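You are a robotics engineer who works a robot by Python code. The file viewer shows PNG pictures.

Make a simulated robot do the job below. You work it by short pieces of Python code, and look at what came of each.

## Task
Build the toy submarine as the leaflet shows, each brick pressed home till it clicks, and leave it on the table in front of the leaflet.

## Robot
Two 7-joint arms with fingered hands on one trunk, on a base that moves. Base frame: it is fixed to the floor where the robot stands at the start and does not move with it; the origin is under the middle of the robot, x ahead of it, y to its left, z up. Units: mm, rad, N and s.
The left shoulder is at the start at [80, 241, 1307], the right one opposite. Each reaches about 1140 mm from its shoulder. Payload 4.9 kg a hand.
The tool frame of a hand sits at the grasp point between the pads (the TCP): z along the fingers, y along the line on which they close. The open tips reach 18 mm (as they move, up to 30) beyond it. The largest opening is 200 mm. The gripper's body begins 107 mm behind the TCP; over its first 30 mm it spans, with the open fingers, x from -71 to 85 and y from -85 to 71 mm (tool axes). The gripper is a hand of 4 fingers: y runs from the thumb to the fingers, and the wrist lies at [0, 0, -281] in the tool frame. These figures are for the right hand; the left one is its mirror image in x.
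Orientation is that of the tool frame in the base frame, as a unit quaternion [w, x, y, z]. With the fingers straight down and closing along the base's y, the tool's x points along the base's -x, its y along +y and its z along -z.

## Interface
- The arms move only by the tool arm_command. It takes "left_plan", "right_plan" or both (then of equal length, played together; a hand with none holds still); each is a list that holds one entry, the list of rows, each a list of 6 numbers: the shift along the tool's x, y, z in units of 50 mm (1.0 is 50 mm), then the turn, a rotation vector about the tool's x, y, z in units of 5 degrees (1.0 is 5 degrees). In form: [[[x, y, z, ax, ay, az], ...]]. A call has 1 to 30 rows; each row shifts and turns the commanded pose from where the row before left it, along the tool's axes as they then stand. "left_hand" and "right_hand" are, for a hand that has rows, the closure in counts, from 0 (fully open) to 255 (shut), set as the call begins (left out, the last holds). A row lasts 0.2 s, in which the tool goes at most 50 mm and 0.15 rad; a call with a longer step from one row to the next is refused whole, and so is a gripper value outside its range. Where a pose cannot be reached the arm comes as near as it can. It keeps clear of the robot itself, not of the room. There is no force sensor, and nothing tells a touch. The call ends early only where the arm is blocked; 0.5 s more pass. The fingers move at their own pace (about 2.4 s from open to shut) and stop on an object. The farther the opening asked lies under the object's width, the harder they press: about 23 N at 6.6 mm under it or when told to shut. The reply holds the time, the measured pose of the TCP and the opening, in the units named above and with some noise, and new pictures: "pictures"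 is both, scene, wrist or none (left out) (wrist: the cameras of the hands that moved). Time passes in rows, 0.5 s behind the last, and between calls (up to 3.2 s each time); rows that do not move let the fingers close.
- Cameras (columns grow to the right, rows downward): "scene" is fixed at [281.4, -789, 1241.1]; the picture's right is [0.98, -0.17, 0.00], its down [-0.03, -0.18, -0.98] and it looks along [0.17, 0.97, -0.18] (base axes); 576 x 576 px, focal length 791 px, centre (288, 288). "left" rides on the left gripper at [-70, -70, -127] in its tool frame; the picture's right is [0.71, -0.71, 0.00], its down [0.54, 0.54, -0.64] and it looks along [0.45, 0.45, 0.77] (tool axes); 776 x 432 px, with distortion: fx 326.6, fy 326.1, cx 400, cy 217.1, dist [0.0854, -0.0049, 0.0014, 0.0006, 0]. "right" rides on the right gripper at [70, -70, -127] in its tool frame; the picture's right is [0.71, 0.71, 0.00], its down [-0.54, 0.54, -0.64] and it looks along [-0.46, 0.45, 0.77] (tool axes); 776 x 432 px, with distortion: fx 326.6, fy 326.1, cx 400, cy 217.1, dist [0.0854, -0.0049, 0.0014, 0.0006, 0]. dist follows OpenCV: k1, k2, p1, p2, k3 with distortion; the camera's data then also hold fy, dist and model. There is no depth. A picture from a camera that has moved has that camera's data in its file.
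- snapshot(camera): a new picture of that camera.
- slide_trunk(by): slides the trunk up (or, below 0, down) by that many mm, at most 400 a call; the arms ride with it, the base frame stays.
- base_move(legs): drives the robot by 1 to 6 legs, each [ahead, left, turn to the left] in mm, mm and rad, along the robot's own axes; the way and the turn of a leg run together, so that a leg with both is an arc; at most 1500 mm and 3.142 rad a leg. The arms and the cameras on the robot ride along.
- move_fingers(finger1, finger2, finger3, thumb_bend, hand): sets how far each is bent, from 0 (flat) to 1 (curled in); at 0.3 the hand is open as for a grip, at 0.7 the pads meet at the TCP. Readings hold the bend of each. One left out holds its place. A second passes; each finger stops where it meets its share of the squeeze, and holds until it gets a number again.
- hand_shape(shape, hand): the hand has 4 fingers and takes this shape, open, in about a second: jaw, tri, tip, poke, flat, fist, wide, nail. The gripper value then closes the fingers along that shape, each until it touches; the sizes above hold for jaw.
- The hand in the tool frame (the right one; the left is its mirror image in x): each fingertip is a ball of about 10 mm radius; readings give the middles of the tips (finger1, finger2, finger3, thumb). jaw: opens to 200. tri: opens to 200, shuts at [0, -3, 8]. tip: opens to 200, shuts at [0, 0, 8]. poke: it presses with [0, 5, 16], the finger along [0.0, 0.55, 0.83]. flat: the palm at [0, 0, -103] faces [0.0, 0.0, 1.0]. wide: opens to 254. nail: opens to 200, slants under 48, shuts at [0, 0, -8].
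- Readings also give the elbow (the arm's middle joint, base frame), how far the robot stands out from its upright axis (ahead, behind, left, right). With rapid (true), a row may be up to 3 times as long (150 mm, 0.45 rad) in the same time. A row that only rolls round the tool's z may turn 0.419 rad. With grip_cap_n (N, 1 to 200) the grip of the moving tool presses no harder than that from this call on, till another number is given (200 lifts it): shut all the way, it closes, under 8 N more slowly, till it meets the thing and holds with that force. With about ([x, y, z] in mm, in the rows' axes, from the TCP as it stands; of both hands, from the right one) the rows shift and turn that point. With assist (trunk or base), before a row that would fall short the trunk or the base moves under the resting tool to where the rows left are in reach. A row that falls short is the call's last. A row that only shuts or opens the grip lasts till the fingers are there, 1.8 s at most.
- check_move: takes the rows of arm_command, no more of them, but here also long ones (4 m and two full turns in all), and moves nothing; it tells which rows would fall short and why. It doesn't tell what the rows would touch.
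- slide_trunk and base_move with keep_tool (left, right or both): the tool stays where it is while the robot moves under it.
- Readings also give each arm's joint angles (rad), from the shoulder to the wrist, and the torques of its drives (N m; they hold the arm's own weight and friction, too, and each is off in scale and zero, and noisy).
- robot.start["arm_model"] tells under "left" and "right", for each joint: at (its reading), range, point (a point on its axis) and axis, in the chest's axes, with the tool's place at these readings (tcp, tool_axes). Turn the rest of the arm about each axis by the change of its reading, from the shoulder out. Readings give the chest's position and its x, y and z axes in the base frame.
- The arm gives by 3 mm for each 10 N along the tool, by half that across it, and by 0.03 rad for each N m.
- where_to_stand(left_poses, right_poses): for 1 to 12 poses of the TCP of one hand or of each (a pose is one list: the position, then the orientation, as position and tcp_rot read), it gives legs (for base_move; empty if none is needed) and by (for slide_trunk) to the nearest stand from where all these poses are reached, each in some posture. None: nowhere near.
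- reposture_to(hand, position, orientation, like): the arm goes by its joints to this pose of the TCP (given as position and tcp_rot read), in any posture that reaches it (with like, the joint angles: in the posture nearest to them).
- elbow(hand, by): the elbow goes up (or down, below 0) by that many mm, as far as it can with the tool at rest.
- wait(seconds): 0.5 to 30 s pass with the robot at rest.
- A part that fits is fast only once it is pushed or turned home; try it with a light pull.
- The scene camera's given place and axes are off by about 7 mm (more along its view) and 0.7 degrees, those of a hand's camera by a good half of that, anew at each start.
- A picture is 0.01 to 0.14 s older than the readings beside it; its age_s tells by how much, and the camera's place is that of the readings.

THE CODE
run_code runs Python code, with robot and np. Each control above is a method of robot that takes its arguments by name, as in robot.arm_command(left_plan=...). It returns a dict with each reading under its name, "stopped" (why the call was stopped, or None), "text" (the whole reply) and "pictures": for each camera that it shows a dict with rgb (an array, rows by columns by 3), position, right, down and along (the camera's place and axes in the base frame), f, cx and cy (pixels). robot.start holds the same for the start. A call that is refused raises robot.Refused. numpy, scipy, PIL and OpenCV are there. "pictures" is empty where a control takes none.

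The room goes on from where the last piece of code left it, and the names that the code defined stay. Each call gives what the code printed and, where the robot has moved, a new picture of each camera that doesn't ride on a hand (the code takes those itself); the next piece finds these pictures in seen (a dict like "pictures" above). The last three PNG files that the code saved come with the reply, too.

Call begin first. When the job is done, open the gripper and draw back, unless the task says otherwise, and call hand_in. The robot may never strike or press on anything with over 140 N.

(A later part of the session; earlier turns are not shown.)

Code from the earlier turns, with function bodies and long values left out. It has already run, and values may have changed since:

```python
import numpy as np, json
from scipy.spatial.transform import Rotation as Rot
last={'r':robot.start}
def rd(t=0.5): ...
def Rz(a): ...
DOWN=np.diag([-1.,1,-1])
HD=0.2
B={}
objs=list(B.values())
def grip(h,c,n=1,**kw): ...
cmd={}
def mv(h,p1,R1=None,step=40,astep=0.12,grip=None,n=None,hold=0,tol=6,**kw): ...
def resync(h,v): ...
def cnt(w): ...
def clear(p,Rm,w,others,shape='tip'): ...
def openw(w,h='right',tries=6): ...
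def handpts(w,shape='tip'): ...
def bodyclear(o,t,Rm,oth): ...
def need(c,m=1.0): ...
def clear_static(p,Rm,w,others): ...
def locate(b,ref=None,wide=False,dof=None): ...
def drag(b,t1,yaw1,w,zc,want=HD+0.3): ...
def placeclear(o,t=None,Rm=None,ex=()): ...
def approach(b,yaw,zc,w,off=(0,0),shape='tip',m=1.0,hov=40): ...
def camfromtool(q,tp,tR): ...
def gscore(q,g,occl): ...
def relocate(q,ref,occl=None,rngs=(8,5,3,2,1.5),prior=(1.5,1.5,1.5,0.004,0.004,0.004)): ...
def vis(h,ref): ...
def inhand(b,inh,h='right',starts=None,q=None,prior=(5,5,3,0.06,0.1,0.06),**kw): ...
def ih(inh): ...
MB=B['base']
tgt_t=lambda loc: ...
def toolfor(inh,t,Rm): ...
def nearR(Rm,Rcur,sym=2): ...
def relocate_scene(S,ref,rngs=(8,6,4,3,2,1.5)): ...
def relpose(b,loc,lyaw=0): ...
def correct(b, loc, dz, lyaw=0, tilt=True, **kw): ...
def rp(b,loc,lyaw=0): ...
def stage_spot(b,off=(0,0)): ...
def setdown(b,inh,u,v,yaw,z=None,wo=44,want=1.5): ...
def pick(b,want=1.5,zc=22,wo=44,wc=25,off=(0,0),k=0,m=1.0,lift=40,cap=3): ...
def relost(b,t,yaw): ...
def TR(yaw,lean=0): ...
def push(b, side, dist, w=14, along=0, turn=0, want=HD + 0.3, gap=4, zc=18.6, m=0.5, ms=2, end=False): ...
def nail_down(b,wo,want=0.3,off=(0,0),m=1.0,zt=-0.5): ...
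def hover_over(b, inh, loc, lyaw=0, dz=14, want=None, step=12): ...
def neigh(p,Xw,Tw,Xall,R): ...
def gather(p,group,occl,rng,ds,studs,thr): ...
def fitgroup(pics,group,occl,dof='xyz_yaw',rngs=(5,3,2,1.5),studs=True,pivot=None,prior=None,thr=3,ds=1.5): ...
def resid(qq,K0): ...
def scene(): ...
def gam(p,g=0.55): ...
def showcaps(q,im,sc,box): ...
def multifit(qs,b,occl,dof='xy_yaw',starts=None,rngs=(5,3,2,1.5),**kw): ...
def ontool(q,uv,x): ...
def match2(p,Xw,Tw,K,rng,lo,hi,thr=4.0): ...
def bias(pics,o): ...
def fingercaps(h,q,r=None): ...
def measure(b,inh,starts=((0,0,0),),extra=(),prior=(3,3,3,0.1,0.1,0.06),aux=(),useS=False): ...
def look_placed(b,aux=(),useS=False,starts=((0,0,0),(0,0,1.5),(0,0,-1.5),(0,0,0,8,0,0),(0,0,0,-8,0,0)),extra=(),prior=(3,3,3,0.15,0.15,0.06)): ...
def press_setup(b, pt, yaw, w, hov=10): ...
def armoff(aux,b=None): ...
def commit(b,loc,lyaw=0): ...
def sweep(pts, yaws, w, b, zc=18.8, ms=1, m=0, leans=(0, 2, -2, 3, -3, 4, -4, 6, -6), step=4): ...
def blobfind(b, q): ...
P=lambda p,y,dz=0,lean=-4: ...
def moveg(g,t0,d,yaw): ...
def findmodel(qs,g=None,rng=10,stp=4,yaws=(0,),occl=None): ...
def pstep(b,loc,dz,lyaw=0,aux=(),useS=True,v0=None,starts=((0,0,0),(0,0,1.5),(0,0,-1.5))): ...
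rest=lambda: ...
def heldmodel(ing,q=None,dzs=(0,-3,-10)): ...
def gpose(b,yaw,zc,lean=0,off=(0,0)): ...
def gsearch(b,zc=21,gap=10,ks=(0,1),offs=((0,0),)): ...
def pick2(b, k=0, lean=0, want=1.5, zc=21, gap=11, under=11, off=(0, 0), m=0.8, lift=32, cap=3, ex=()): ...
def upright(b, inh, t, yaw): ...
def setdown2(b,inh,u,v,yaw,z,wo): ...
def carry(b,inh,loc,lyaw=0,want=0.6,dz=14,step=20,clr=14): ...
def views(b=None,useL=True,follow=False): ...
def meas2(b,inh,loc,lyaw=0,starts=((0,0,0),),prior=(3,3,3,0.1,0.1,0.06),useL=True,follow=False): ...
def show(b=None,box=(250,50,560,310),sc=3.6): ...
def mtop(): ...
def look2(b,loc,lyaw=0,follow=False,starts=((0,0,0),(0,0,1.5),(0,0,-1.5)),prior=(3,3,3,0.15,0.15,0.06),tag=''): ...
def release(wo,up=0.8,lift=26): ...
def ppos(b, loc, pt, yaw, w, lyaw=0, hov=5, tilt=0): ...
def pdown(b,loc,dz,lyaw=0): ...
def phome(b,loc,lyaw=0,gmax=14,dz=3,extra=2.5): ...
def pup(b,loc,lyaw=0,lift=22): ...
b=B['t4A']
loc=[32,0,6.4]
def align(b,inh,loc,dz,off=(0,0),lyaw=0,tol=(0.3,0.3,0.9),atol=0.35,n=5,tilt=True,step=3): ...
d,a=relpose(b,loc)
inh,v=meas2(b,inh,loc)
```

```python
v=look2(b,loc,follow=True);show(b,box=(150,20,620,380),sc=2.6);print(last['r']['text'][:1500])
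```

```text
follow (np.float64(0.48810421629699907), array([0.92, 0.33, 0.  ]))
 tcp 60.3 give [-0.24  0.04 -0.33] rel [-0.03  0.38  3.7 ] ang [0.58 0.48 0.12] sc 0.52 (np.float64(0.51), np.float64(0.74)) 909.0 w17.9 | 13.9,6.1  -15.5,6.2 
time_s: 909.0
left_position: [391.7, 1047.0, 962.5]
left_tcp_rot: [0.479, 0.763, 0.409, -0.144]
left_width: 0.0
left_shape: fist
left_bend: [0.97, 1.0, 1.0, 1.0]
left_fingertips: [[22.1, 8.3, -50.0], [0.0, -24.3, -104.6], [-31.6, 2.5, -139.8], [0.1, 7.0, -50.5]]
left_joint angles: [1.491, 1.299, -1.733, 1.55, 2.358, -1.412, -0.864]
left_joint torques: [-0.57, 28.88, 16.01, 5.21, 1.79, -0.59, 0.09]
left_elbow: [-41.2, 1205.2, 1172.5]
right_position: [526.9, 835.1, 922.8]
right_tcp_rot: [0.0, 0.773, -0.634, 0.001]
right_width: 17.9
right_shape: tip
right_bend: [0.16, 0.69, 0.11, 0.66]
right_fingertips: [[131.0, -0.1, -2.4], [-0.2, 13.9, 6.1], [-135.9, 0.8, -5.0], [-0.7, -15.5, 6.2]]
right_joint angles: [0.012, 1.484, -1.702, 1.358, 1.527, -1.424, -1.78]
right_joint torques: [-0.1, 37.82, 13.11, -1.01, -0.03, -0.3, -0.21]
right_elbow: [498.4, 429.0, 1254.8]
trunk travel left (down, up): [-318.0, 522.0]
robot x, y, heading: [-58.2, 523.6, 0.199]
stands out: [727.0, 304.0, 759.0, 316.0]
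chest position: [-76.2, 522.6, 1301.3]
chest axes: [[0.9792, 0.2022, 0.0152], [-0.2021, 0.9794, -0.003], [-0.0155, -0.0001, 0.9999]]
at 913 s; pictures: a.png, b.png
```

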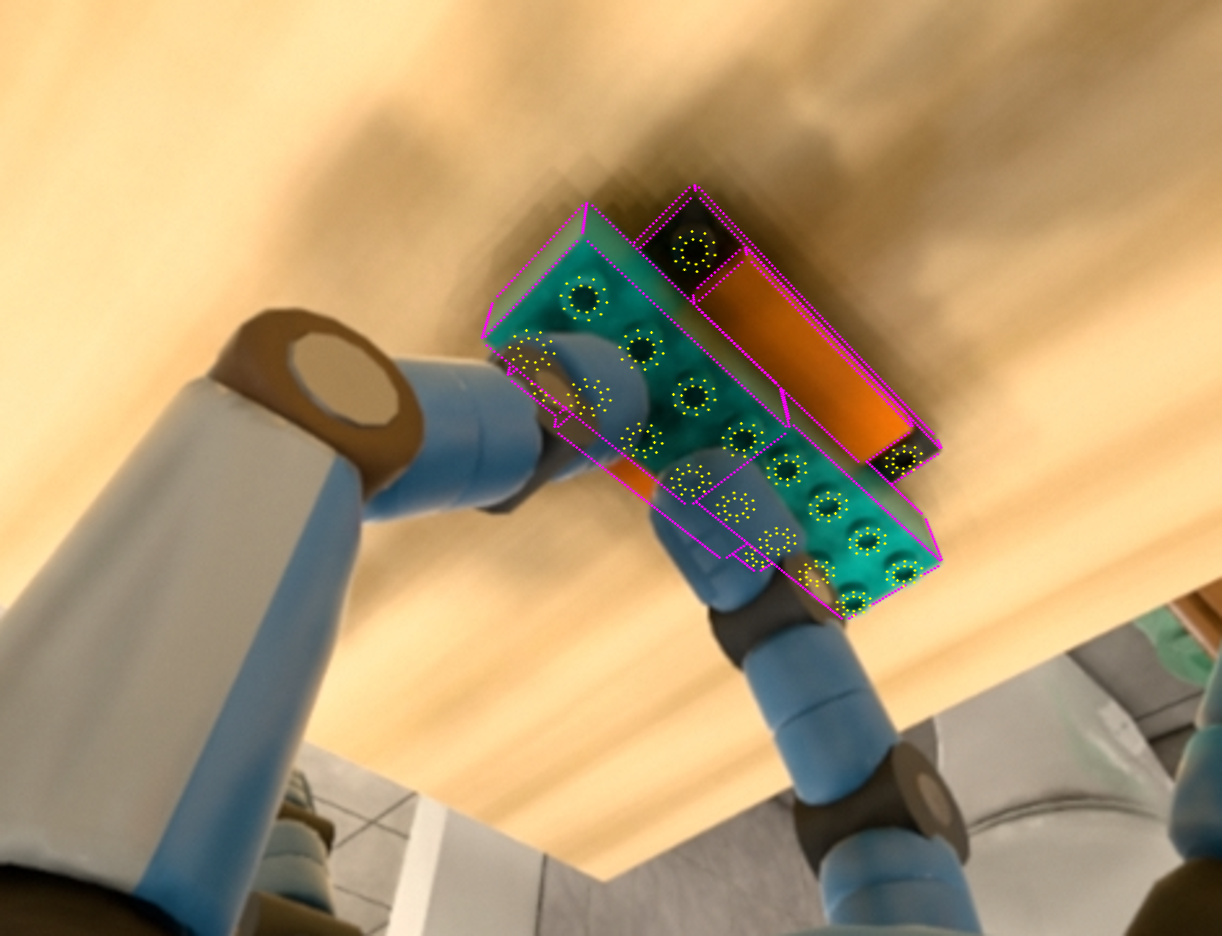

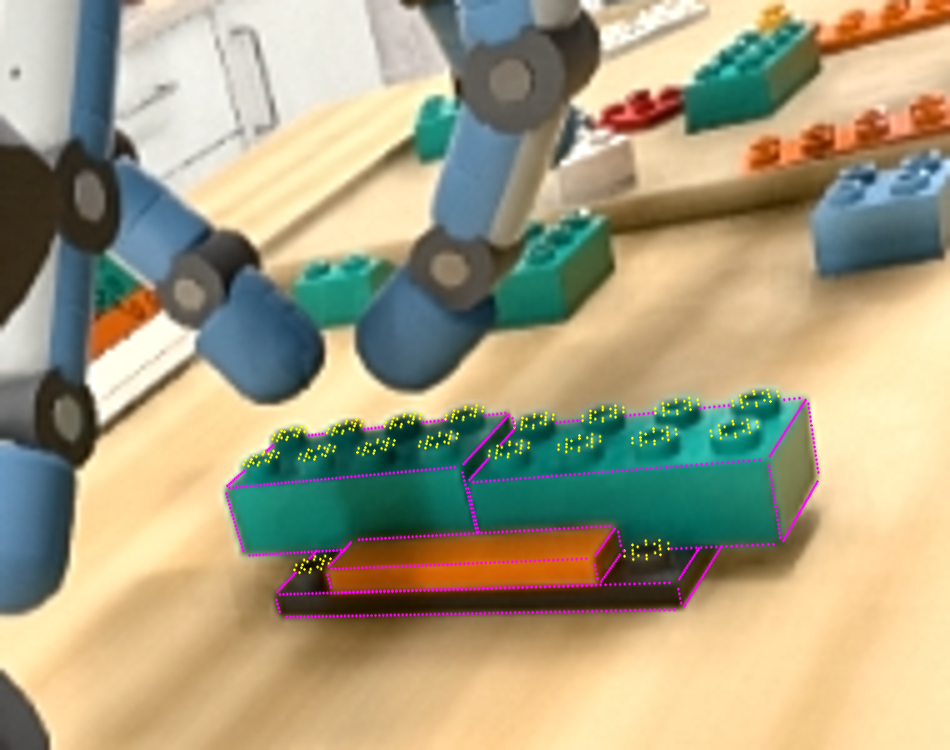

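```python
def freew(w):
    if last['r']['right_width']<w+8 or abs(last['r']['right_fingertips'][0][0])<141: grip('right',cnt(w+14),2,grip_cap_n=200)
    grip('right',cnt(w),2,grip_cap_n=200);return openw(w)
def ppos(b,loc,pt,yaw,w,lyaw=0,hov=5,tilt=0):
    # pt: the point (model axes) under the middle of the two tips, at the height where their undersides touch
    Rm=Rz(yaw)@DOWN@Rot.from_euler('x',tilt,degrees=True).as_matrix();G=lambda h:tgt_t(pt)+[0,0,9.3+h]-Rm@[0,0,8]
    p0,R0=cmd['right'];zs=max(p0[2],G(14)[2])
    if zs>p0[2]+1: mv('right',[p0[0],p0[1],zs],step=10)
    mv('right',[G(0)[0],G(0)[1],zs],Rm,step=20)
    if last['r']['right_shape']!='tip': last['r']=robot.hand_shape(shape='tip',hand='right')
    freew(w);mv('right',G(hov+4),step=8);v=look2(b,loc,lyaw,follow=True,tag='over');resync('right',v)
    mv('right',G(hov),Rm,step=3);v=look2(b,loc,lyaw,tag='near');resync('right',v*[1,1,1,0,0,0]);mv('right',G(1),Rm,step=2)
ppos(b,loc,[31.5,0,6.4+3.4+19.2],HD+np.pi/2,12)
pdown(b,loc,4)
if phome(b,loc): pup(b,loc);commit(b,loc)
show(b)
```

```text
follow (np.float64(0.48479936135938057), array([-0.4 ,  0.56,  0.  ]))
over tcp 55.1 give [-0.42  0.   -0.2 ] rel [0.  0.3 3.7] ang [0.33 0.44 0.19] sc 0.47 (np.float64(0.48), np.float64(0.75)) 921.0 w11.2 | 14.8,7.9  -15.4,8.0 
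near tcp 51.5 give [0.08 0.39 0.2 ] rel [-0.07  0.31  3.62] ang [0.37 0.46 0.22] sc 0.46 (np.float64(0.49), np.float64(0.75)) 921.9 w11.2 | 14.8,7.9  -15.4,8.0 
press tcp 45.1 give [-0.57  0.87  1.78] rel [-0.06  0.32  3.23] ang [0.52 0.88 0.21] sc 0.48 (np.float64(0.51), np.float64(0.75)) 923.9 w12.2 | 14.7,7.5  -15.4,8.0 
press tcp 45.0 give [-0.73  0.75  4.75] rel [-0.07  0.31  2.99] ang [0.52 1.13 0.23] sc 0.46 (np.float64(0.52), np.float64(0.74)) 924.8 w12.4 | 14.6,6.7  -15.4,8.0 
press tcp 42.7 give [-0.43  0.78  5.39] rel [-0.03  0.31  0.66] ang [0.45 1.84 0.11] sc 0.43 (np.float64(0.52), np.float64(0.74)) 925.6 w11.5 | 14.6,6.7  -15.4,8.0 
press tcp 42.5 give [-0.26  0.85  8.21] rel [-0.06  0.29  0.48] ang [0.37 1.18 0.21] sc 0.42 (np.float64(0.5), np.float64(0.75)) 926.5 w11.4 | 14.0,8.4  -15.4,8.0 
press tcp 41.9 give [-0.19  0.95 10.63] rel [-0.01  0.22  0.19] ang [0.22 0.1  0.34] sc 0.41 (np.float64(0.5), np.float64(0.74)) 927.5 w12.7 | 15.2,7.1  -13.7,7.1 
press tcp 42.2 give [-0.25  1.   13.41] rel [-0.02  0.21  0.18] ang [0.2  0.11 0.39] sc 0.40 (np.float64(0.5), np.float64(0.73)) 928.4 w11.5 | 15.3,8.4  -13.9,8.8 
follow (np.float64(0.4824288172575883), array([-1.17, -0.83,  0.  ]))
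free tcp 66.6 give [ 0.8  -0.06 -0.6 ] rel [0.23 0.36 0.37] ang [ 0.77 -0.24  0.13] sc 0.45 (np.float64(0.48), np.float64(0.7)) 931.4 w12.1 | 15.8,7.7  -17.4,8.1
at 931 s; pictures: scene, a.png, b.png
```

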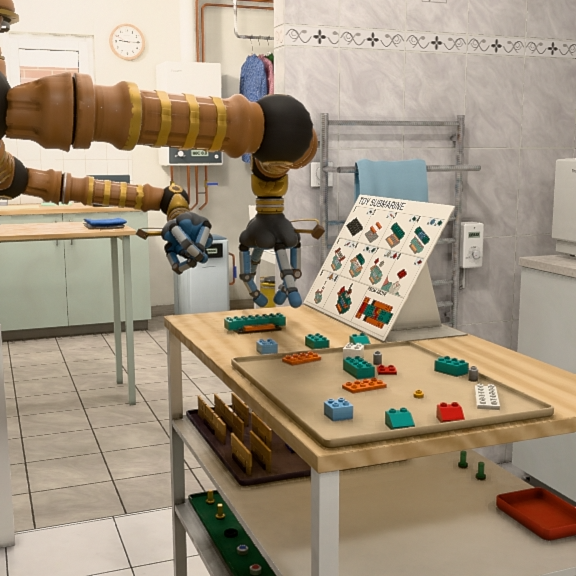

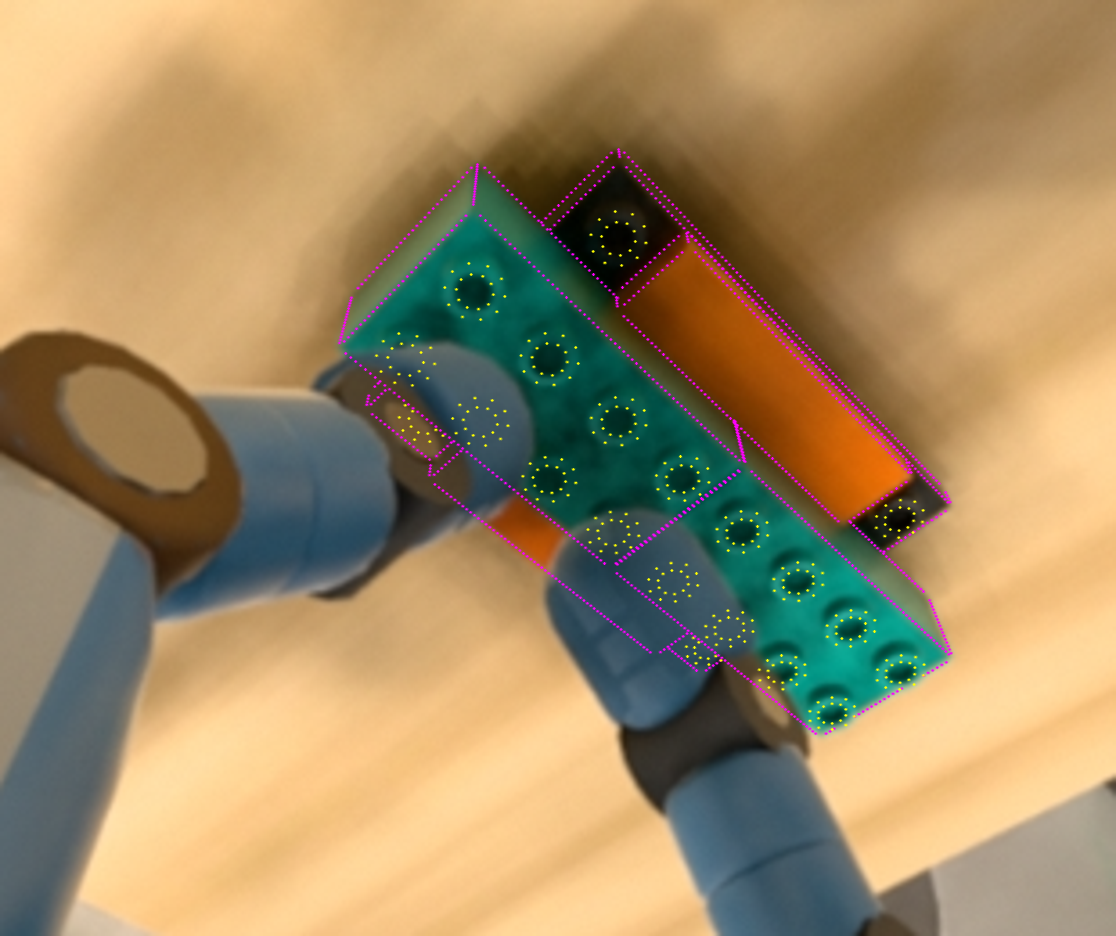

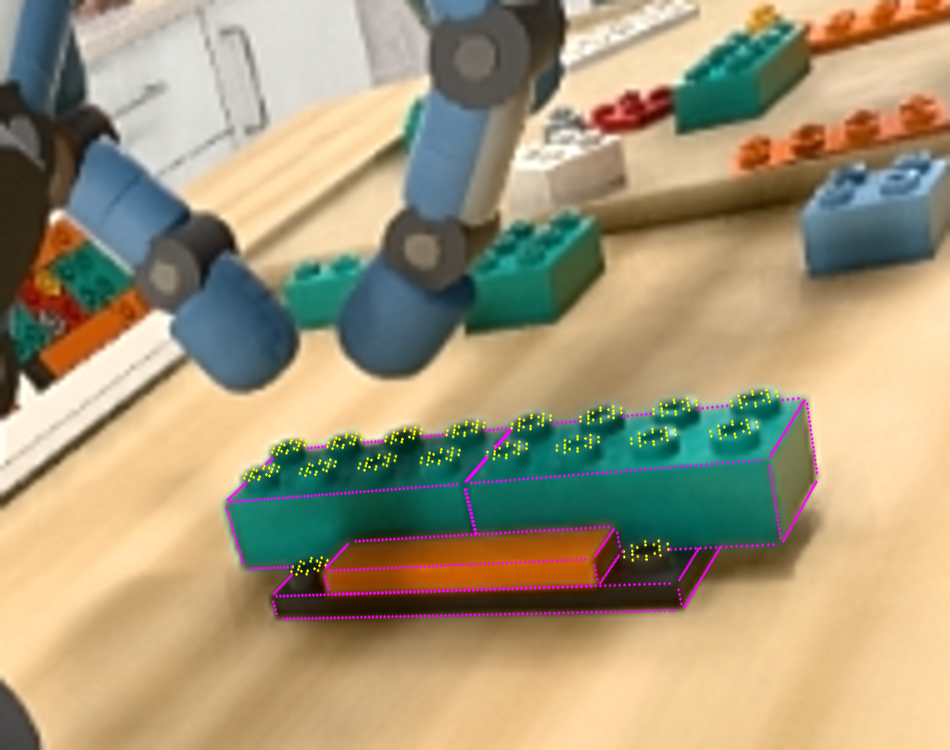

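```python
for n in ('blA','blB','t3A','t3B'): gsearch(B[n],zc=21.5,gap=11)
gsearch(B['t3B'],zc=23,gap=8,ks=(0,),offs=((14,0),(-14,0)))
b=B['gA'];oth=[o for o in objs if o is not b]
for a in range(0,180,15): print(a,clear(*gpose(b,HD+np.radians(a),21),28,oth))
```

```text
blA k 0 off (0, 0) yaw 1.77 [(30.8, 't3A'), (0.3, 'orB')] best lean (4, [(30.8, 't3A'), (5.3, 'base')])
blA k 1 off (0, 0) yaw 3.34 [(8.8, 'rim'), (-4.4, 't3A')] best lean (6, [(8.8, 'rim'), (1.0, 't3A')])
blB k 0 off (0, 0) yaw 1.77 [(11.3, 'rim'), (16.5, 'rim')] best lean (6, [(11.2, 'rim'), (23.2, 'rim')])
blB k 1 off (0, 0) yaw 3.34 [(35.7, 'slA'), (23.4, 'yel')] best lean (6, [(36.7, 'slA'), (32.0, 'yel')])
t3A k 0 off (0, 0) yaw 1.76 [(11.8, 'slB'), (2.7, 'w2')] best lean (6, [(12.4, 'slB'), (3.4, 'w2')])
t3A k 1 off (0, 0) yaw 3.33 [(2.7, 'rim'), (-4.4, 'blA')] best lean (-6, [(2.7, 'rim'), (1.0, 'blA')])
t3B k 0 off (0, 0) yaw 2.09 [(-6.2, 'rim'), (6.1, 'rim')] best lean (6, [(-6.2, 'rim'), (16.7, 'rim')])
t3B k 1 off (0, 0) yaw 3.66 [(-8.0, 'gA'), (10.5, 'orA')] best lean (-6, [(-7.1, 'gA'), (22.7, 'orA')])
t3B k 0 off (14, 0) yaw 2.09 [(-5.0, 'rim'), (4.4, 'rim')] best lean (6, [(-5.0, 'rim'), (16.4, 'rim')])
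t3B k 0 off (-14, 0) yaw 2.09 [(-3.3, 'rim'), (10.5, 'rim')] best lean (6, [(-3.3, 'rim'), (20.2, 'rim')])
0 [(-12.0, 't3B'), (15.0, 'orA')]
15 [(-12.0, 't3B'), (-1.0, 'yel')]
30 [(-10.4, 't3B'), (9.8, 'yel')]
45 [(-7.0, 'rim'), (18.6, 'w6')]
60 [(-7.0, 'rim'), (-1.5, 'w6')]
75 [(-6.5, 'rim'), (-0.3, 'w6')]
90 [(-6.1, 'rim'), (8.1, 'rim')]
105 [(-6.5, 'rim'), (5.5, 'rim')]
120 [(-7.0, 'rim'), (15.5, 'gB')]
135 [(-7.0, 'rim'), (-1.0, 'red')]
150 [(-4.6, 't3B'), (4.1, 'red')]
165 [(-10.3, 't3B'), (13.8, 'orA')]
at 931 s; pictures: none, as the robot has not moved
```

```python
def lower(b,inh,loc,lyaw=0,zt=2.8,tries=3):
    # go down onto the studs; if the part stays on their tops, ease off, shift and try again
    for i in range(tries):
        d,a=relpose(b,loc,lyaw)
        mv('right',cmd['right'][0]+MB.R@[-d[0],-d[1],0]-[0,0,d[2]-zt],step=1.5);inh,v=meas2(b,inh,loc,lyaw)
        d,a=relpose(b,loc,lyaw)
        if np.abs(d[:2]).max()<0.45 and d[2]<3.95 and np.abs(a[:2]).max()<2.5 and abs(a[2])<1: return inh,True
        mv('right',cmd['right'][0]+[0,0,max(v[2],0)+1.5]);inh,v=meas2(b,inh,loc,lyaw);resync('right',v)
        inh=align(b,inh,loc,5.2,lyaw=lyaw,tol=(0.4,0.4,0.8),atol=0.6,n=3)
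    return inh,False
b=B['blB'];q,inh=pick2(b,k=1,lean=0,want=0.3,zc=21.5)
b.R=b.R@Rz(np.pi/2);inh=(inh[0],inh[1]@Rz(np.pi/2))
loc=[-16,0,25.6]
carry(b,inh,loc,0,want=0.3,dz=14)
inh,v=meas2(b,inh,loc,follow=True);resync('right',v)
inh=align(b,inh,loc,5.5,tol=(0.5,0.5,0.8),atol=0.5,n=3)
inh,ok=lower(b,inh,loc);print(ok);show(b)
```

```text
approach blB d [-0.71  0.47  0.  ] rot [ 0.    0.   -0.24] n 177 med 0.21 sc 0.59 sd [0.08 0.09 0.   0.   0.   0.36] arm [ 0.36 -0.05 -3.88 -0.04  0.11 -0.16]
clear [(36.5, 'slA'), (23.9, 'yel')] [-0.03  0.33 -0.56  0.04  0.07  0.05]
closed 943.0 w27.8 | 24.7,8.4  -24.3,8.3 | side 139,-8 -137,-5 
       944.0 w27.7 | 24.7,8.4  -24.3,8.3 | side 131,-2 -131,-2
held [ 0.56 -1.   22.34] [-0.12 -0.65  0.  ] score 0.62 946.2 w27.7 | 24.7,8.4  -24.3,8.3 | side 131,-2 -131,-2
tool yaw 0.19 -> 0.20
follow (np.float64(0.43490073656779227), array([-0.88, -1.02,  0.  ]))
rel [ 0.26 -2.91 19.87] ang [ 0.42 -0.57 -0.21] | inh [ 0.76 -2.03 20.79] arm [-0.14 -2.85  4.34] sc 0.57 (np.float64(0.49), np.float64(0.67)) w29.7
rel [-0.08  0.81  5.53] ang [ 0.16 -0.38  0.27] | inh [ 0.56 -1.87 20.95] arm [-0.42  0.58  0.19] sc 0.59 (np.float64(0.54), np.float64(0.69)) w29.7
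rel [-1.13  0.75  6.  ] ang [ 0.2  -0.46  0.31] | inh [ 0.29 -1.49 21.59] arm [-1.52  0.09  1.14] sc 0.47 (np.float64(0.45), np.float64(0.7)) w29.7
rel [-0.03 -0.62  4.63] ang [ 0.35  0.01 -0.21] | inh [ 0.49 -1.77 21.11] arm [ 0.46 -0.35 -1.35] sc 0.55 (np.float64(0.54), np.float64(0.68)) w29.7
rel [0.14 0.02 3.72] ang [ 0.1   0.23 -0.12] | inh [ 0.77 -1.56 20.28] arm [ 0.42 -0.09  0.09] sc 0.57 (np.float64(0.55), np.float64(0.7)) w30.1
True
at 960 s; pictures: scene, a.png, b.png
```

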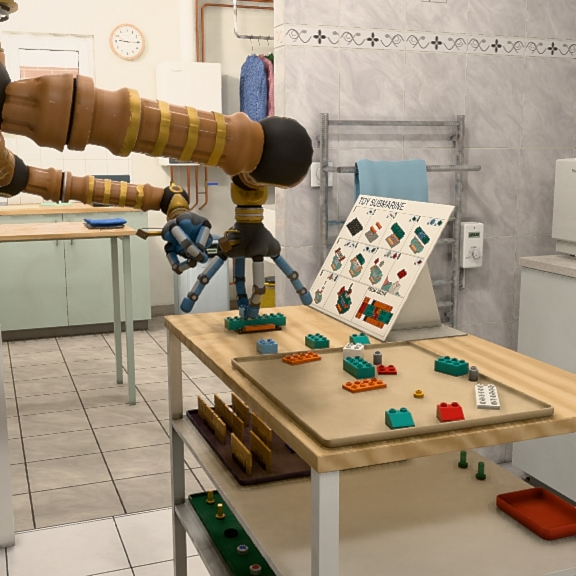

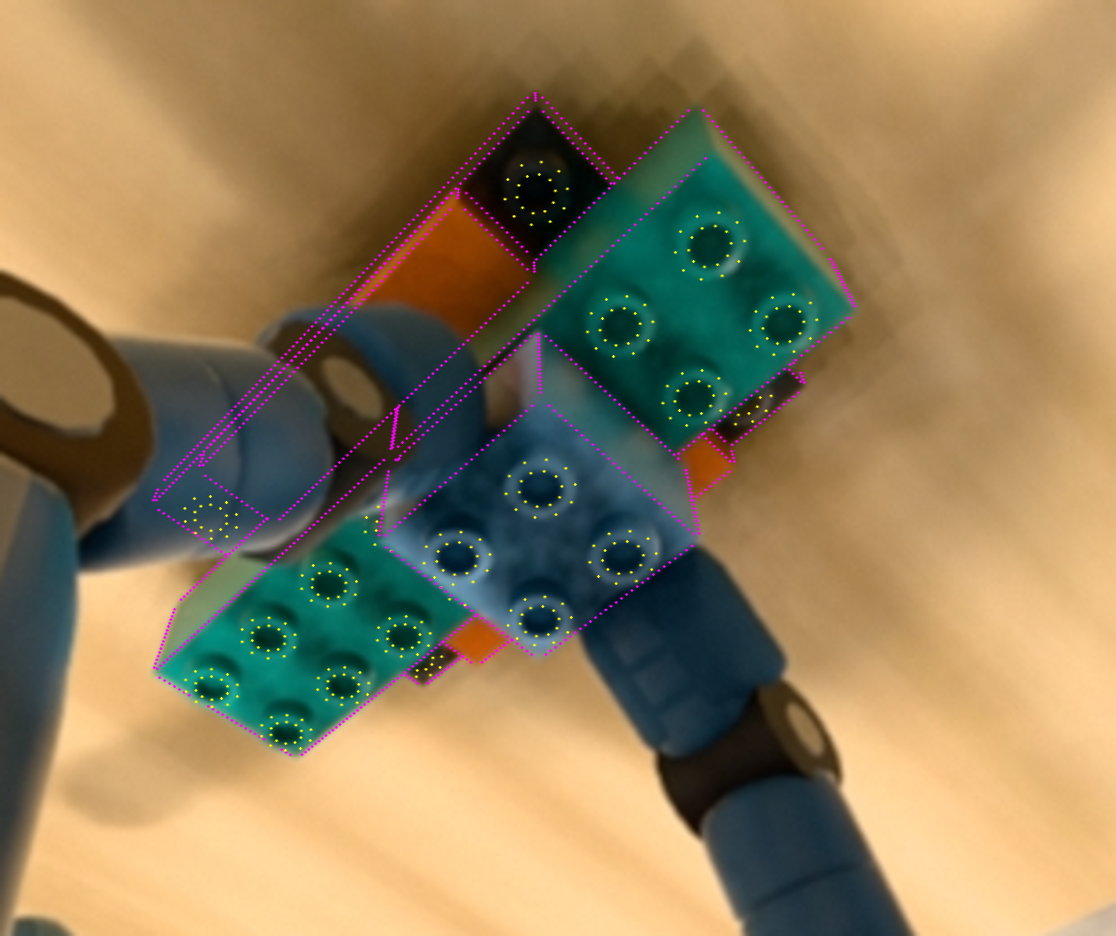

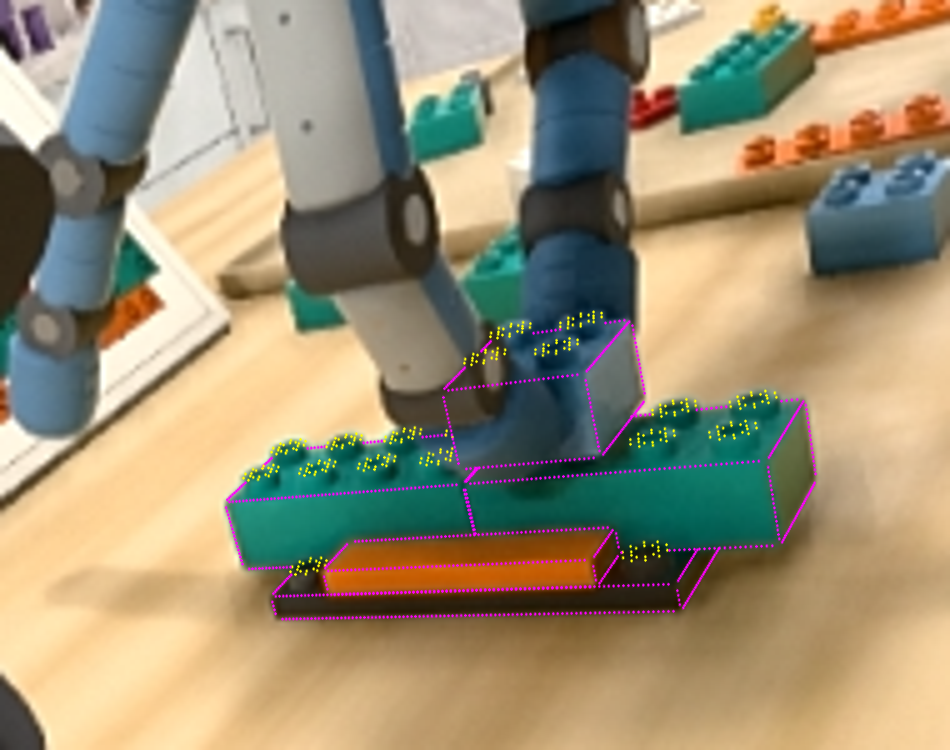

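```python
release(43,lift=30)
ppos(b,loc,[-16,0,25.6+3.4+19.2+2],HD,3)
pdown(b,loc,4)
if phome(b,loc,gmax=10): pup(b,loc);commit(b,loc)
show(b)
```

```text
Traceback (most recent call last):
  File "code140", line 3, in <module>
    ppos(b,loc,[-16,0,25.6+3.4+19.2+2],HD,3)
    ~~~~^^^^^^^^^^^^^^^^^^^^^^^^^^^^^^^^^^^^
  File "code137", line 12, in ppos
    freew(w);mv('right',G(hov+4),step=8);v=look2(b,loc,lyaw,follow=True,tag='over');resync('right',v)
    ~~~~~^^^
  File "code137", line 4, in freew
    grip('right',cnt(w),2,grip_cap_n=200);return openw(w)
                                                 ~~~~~^^^
  File "code43", line 8, in openw
    raise RuntimeError('opening '+tips())
RuntimeError: opening 972.1 w0.0 | 6.7,8.0  -6.0,7.9 | side 116,6 -129,-0
at 972 s; pictures: scene
```

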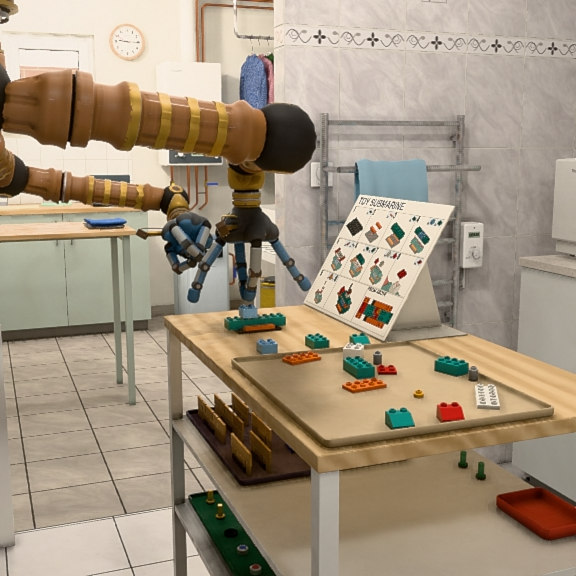

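```python
def freew(w):
    if w==0:
        grip('right',255,2,grip_cap_n=12);rd();return rd()
    if last['r']['right_width']<w+8 or abs(last['r']['right_fingertips'][0][0])<141: grip('right',cnt(w+14),2,grip_cap_n=200)
    grip('right',cnt(w),2,grip_cap_n=200);return openw(w)
ppos(b,loc,[-16,0,25.6+3.4+19.2+2],HD,0)
pdown(b,loc,4)
if phome(b,loc,gmax=10): pup(b,loc);commit(b,loc)
show(b)
```

```text
follow (np.float64(0.4513617514113915), array([-0.2 ,  0.94,  0.  ]))
over tcp 76.6 give [0.33 0.55 0.13] rel [0.2  0.15 3.96] ang [-0.26 -0.06  0.02] sc 0.61 (np.float64(0.48), np.float64(0.71)) 981.2 w0.0 | 6.7,8.0  -7.2,7.7 
near tcp 72.7 give [-1.71 -0.09  0.2 ] rel [-1.51  0.25  3.94] ang [-0.07  0.06 -0.15] sc 0.46 (np.float64(0.39), np.float64(0.7)) 986.4 w0.0 | 6.7,8.0  -7.2,7.7 
press tcp 68.7 give [ 1.08 -1.18  4.18] rel [-0.04  0.24  2.65] ang [ 1.54  0.42 -0.03] sc 0.54 (np.float64(0.44), np.float64(0.72)) 992.0 w0.0 | 6.7,8.0  -7.2,7.7 
press tcp 66.5 give [ 1.36 -0.64  5.01] rel [0.16 0.15 0.33] ang [0.27 0.28 0.05] sc 0.57 (np.float64(0.5), np.float64(0.71)) 992.9 w0.0 | 6.7,8.0  -7.2,7.7 
press tcp 66.2 give [-0.74 -0.76  7.19] rel [0.49 0.12 0.24] ang [-0.19 -0.43  0.07] sc 0.50 (np.float64(0.43), np.float64(0.73)) 993.8 w0.0 | 6.7,8.0  -7.2,7.7 
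follow (np.float64(0.5000455278316587), array([-0.04,  1.3 ,  0.  ]))
free tcp 91.5 give [2.2  0.49 0.29] rel [0.13 0.2  0.14] ang [-0.01 -0.11  0.04] sc 0.71 (np.float64(0.51), np.float64(0.72)) 996.5 w0.0 | 7.8,7.7  -7.2,7.7
at 996 s; pictures: scene, a.png, b.png
```

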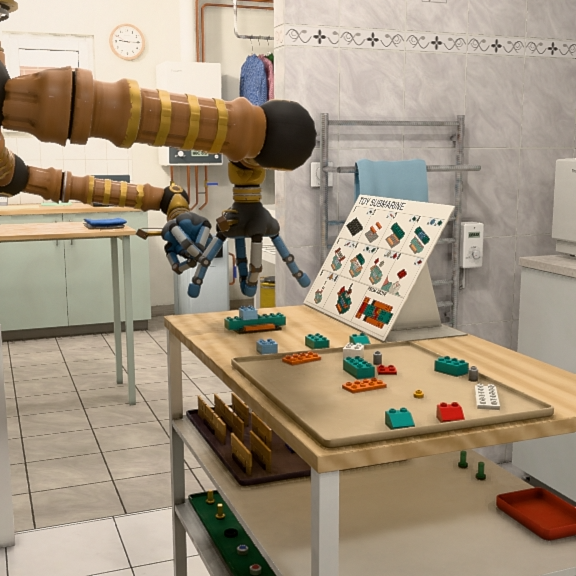

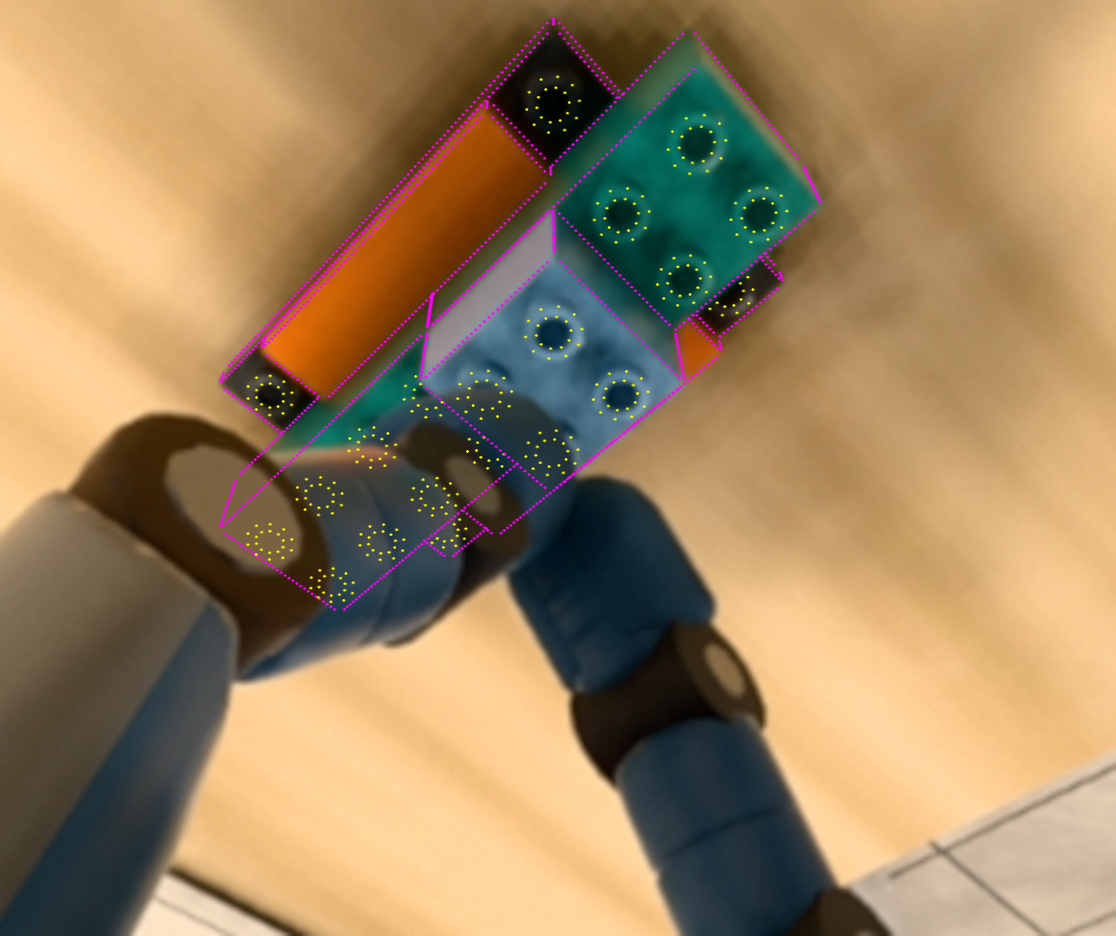

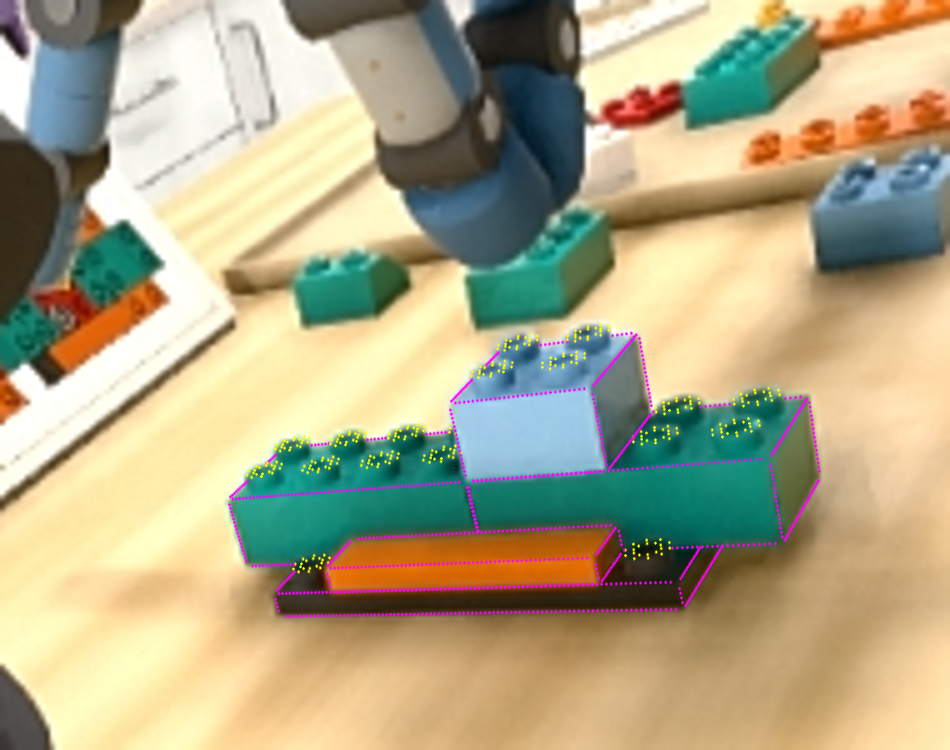

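```python
b=B['blA'];oth=[o for o in objs if o is not b]
for ln in (0,2,3,4): print(ln,clear(*gpose(b,b.yaw,21.5,ln),43,oth))
q,inh=pick2(b,k=0,lean=3,want=1.5,zc=21.5,lift=45)
loc=[16,0,25.6]
carry(b,inh,loc,0,want=0.3,dz=28)
inh,v=meas2(b,inh,loc,follow=True);resync('right',v)
inh=align(b,inh,loc,24,off=(2,0),n=1)
inh=align(b,inh,loc,5.8,off=(1.8,0),tol=(0.8,0.5,0.8),atol=0.5,n=3);show(b)
```

```text
0 [(30.8, 't3A'), (0.3, 'orB')]
2 [(30.8, 't3A'), (3.0, 'orB')]
3 [(30.8, 't3A'), (4.6, 'orB')]
4 [(30.8, 't3A'), (6.4, 'orB')]
approach blA d [-0.88  1.55  0.  ] rot [ 0.    0.   -0.21] n 159 med 0.25 sc 0.63 sd [0.1  0.09 0.   0.   0.   0.43] arm [-1.51  0.79 -1.85 -0.15  0.09 -0.34]
clear [(31.3, 't3A'), (4.1, 'orB')] [-0.03  0.2  -0.79 -0.15  0.01 -0.13]
closed 1006.9 w27.7 | 24.3,8.1  -23.7,8.8 | side 134,-3 -134,-2 
       1007.9 w27.7 | 24.3,8.1  -23.7,8.8 | side 132,-2 -134,-2
held [-0.93 -0.9  24.12] [-0.39  0.11 -0.  ] score 0.77 1010.5 w27.7 | 24.3,8.1  -23.7,8.8 | side 132,-2 -134,-2
tool yaw 1.77 -> 0.20
follow (np.float64(0.6128332954659581), array([ 0.16, -0.  ,  0.  ]))
rel [ 1.35 -1.95 31.03] ang [-1.75 -0.77  0.07] | inh [-0.79 -1.19 23.6 ] arm [ 1.72 -1.51  2.51] sc 0.57 (np.float64(0.62), np.float64(0.76)) w27.6
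rel [ 1.77  0.25 24.63] ang [ 0.07  0.01 -0.  ] | inh [-0.88 -1.09 23.76] arm [-0.3   0.08  0.79] sc 0.58 (np.float64(0.63), np.float64(0.77)) w27.6
rel [ 2.17 -0.35  5.75] ang [ 1.67 -0.27 -0.2 ] | inh [-0.94 -1.35 23.56] arm [ 0.34 -0.01 -0.25] sc 0.64 (np.float64(0.67), np.float64(0.79)) w28.4
at 1020 s; pictures: scene, a.png, b.png
```

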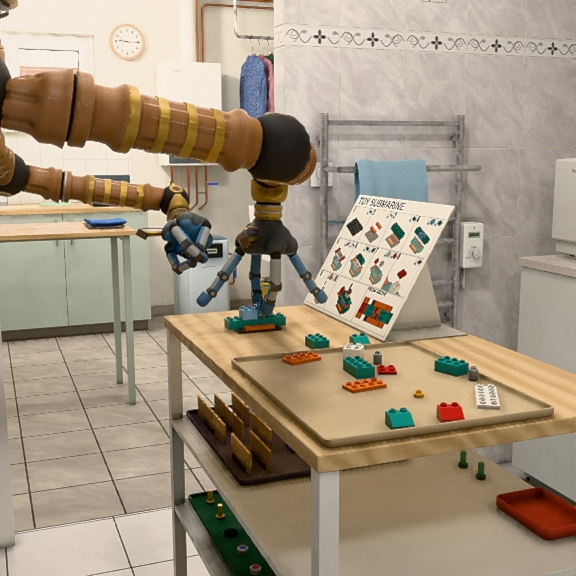

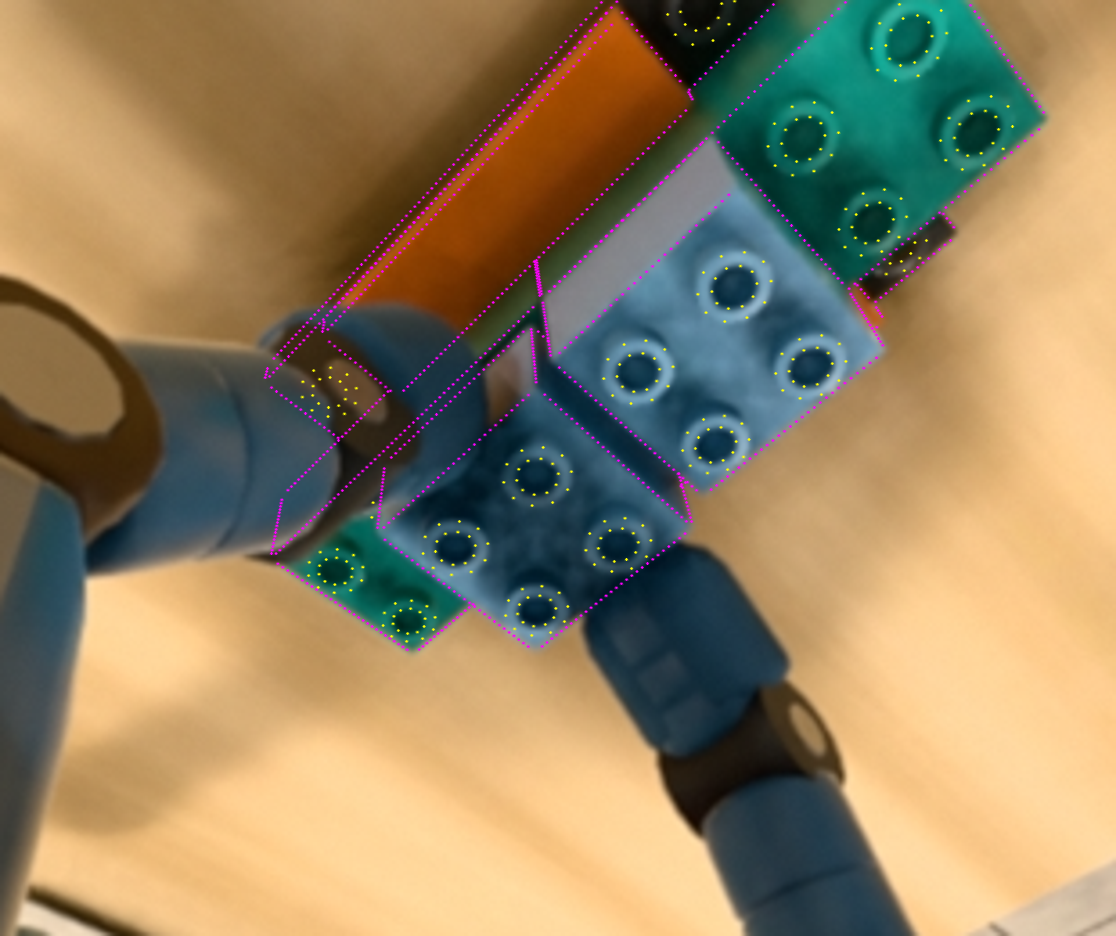

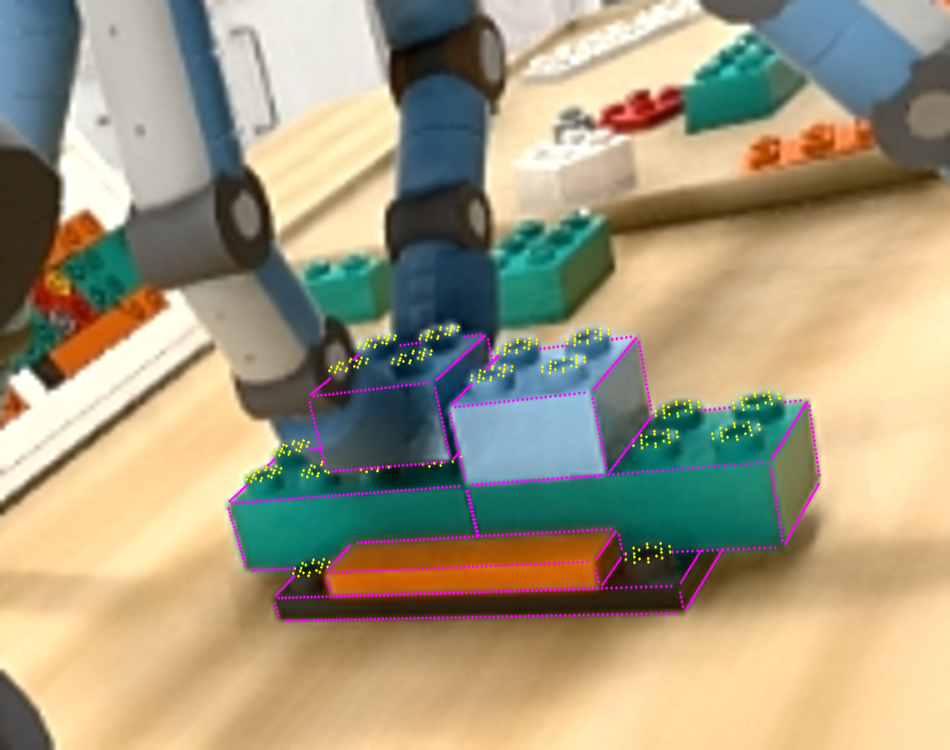

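```python
inh=align(b,inh,loc,5.2,off=(0.15,0),tol=(0.45,0.45,0.8),atol=0.6,n=3,step=1.2)
inh,ok=lower(b,inh,loc);print(ok)
if ok:
    release(43,lift=30)
    ppos(b,loc,[16,0,25.6+3.4+19.2+3.5],HD,0)
    pdown(b,loc,3)
    if phome(b,loc,gmax=10): pup(b,loc);commit(b,loc)
show(b)
```

```text
rel [-0.34  0.25  5.  ] ang [ 0.26  0.69 -0.07] | inh [-0.64 -1.29 23.25] arm [-0.15  0.18 -0.52] sc 0.61 (np.float64(0.61), np.float64(0.77)) w29.0
rel [ 0.12 -0.65  5.6 ] ang [0.08 0.41 0.08] | inh [-0.76 -1.38 23.25] arm [-0.03 -0.57  0.4 ] sc 0.60 (np.float64(0.62), np.float64(0.77)) w29.0
rel [-0.29  0.29  5.1 ] ang [ 0.21  0.71 -0.03] | inh [-0.65 -1.31 23.25] arm [-0.36  0.15 -0.1 ] sc 0.59 (np.float64(0.62), np.float64(0.77)) w29.0
rel [-0.08 -0.15  3.87] ang [0.55 0.89 0.3 ] | inh [-0.54 -1.6  22.96] arm [-0.03  0.14  0.77] sc 0.57 (np.float64(0.63), np.float64(0.77)) w28.8
True
follow (np.float64(0.5929330607001424), array([0.89, 0.63, 0.  ]))
over tcp 78.2 give [0.9  0.98 0.15] rel [ 0.13 -0.    3.71] ang [0.19 0.25 0.42] sc 0.65 (np.float64(0.61), np.float64(0.78)) 1032.3 w0.0 | 6.2,8.0  -6.7,8.2 
near tcp 73.5 give [-0.18 -0.2  -0.5 ] rel [ 0.48 -0.02  3.71] ang [ 0.15 -0.56  0.09] sc 0.62 (np.float64(0.59), np.float64(0.76)) 1033.2 w0.0 | 6.2,8.0  -6.7,8.2 
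press tcp 69.1 give [0.64 0.52 2.08] rel [ 0.56 -0.06  3.32] ang [ 0.4  -1.12  0.07] sc 0.61 (np.float64(0.59), np.float64(0.78)) 1035.0 w0.0 | 6.2,8.0  -6.7,8.2 
press tcp 68.2 give [0.49 0.55 4.24] rel [ 0.5  -0.01  2.73] ang [ 1.12 -1.28  0.06] sc 0.60 (np.float64(0.58), np.float64(0.77)) 1036.0 w0.0 | 5.3,8.3  -6.7,8.2 
press tcp 66.1 give [0.4  0.69 5.13] rel [-0.56 -0.03  0.2 ] ang [ 0.1  -0.46 -0.16] sc 0.55 (np.float64(0.59), np.float64(0.76)) 1036.8 w0.0 | 5.3,8.3  -6.7,8.2 
press tcp 66.0 give [0.52 0.64 7.48] rel [-0.69 -0.03  0.06] ang [-0.11  0.04 -0.1 ] sc 0.54 (np.float64(0.61), np.float64(0.77)) 1037.8 w0.0 | 6.5,7.4  -6.7,8.2 
follow (np.float64(0.5350304935294403), array([-0.37, -0.09,  0.  ]))
free tcp 92.3 give [-0.68  0.17  1.35] rel [-0.35 -0.07  0.19] ang [-0.19 -0.81 -0.27] sc 0.59 (np.float64(0.62), np.float64(0.76)) 1040.3 w0.0 | 6.5,7.4  -6.7,8.2
at 1040 s; pictures: scene, a.png, b.png
```

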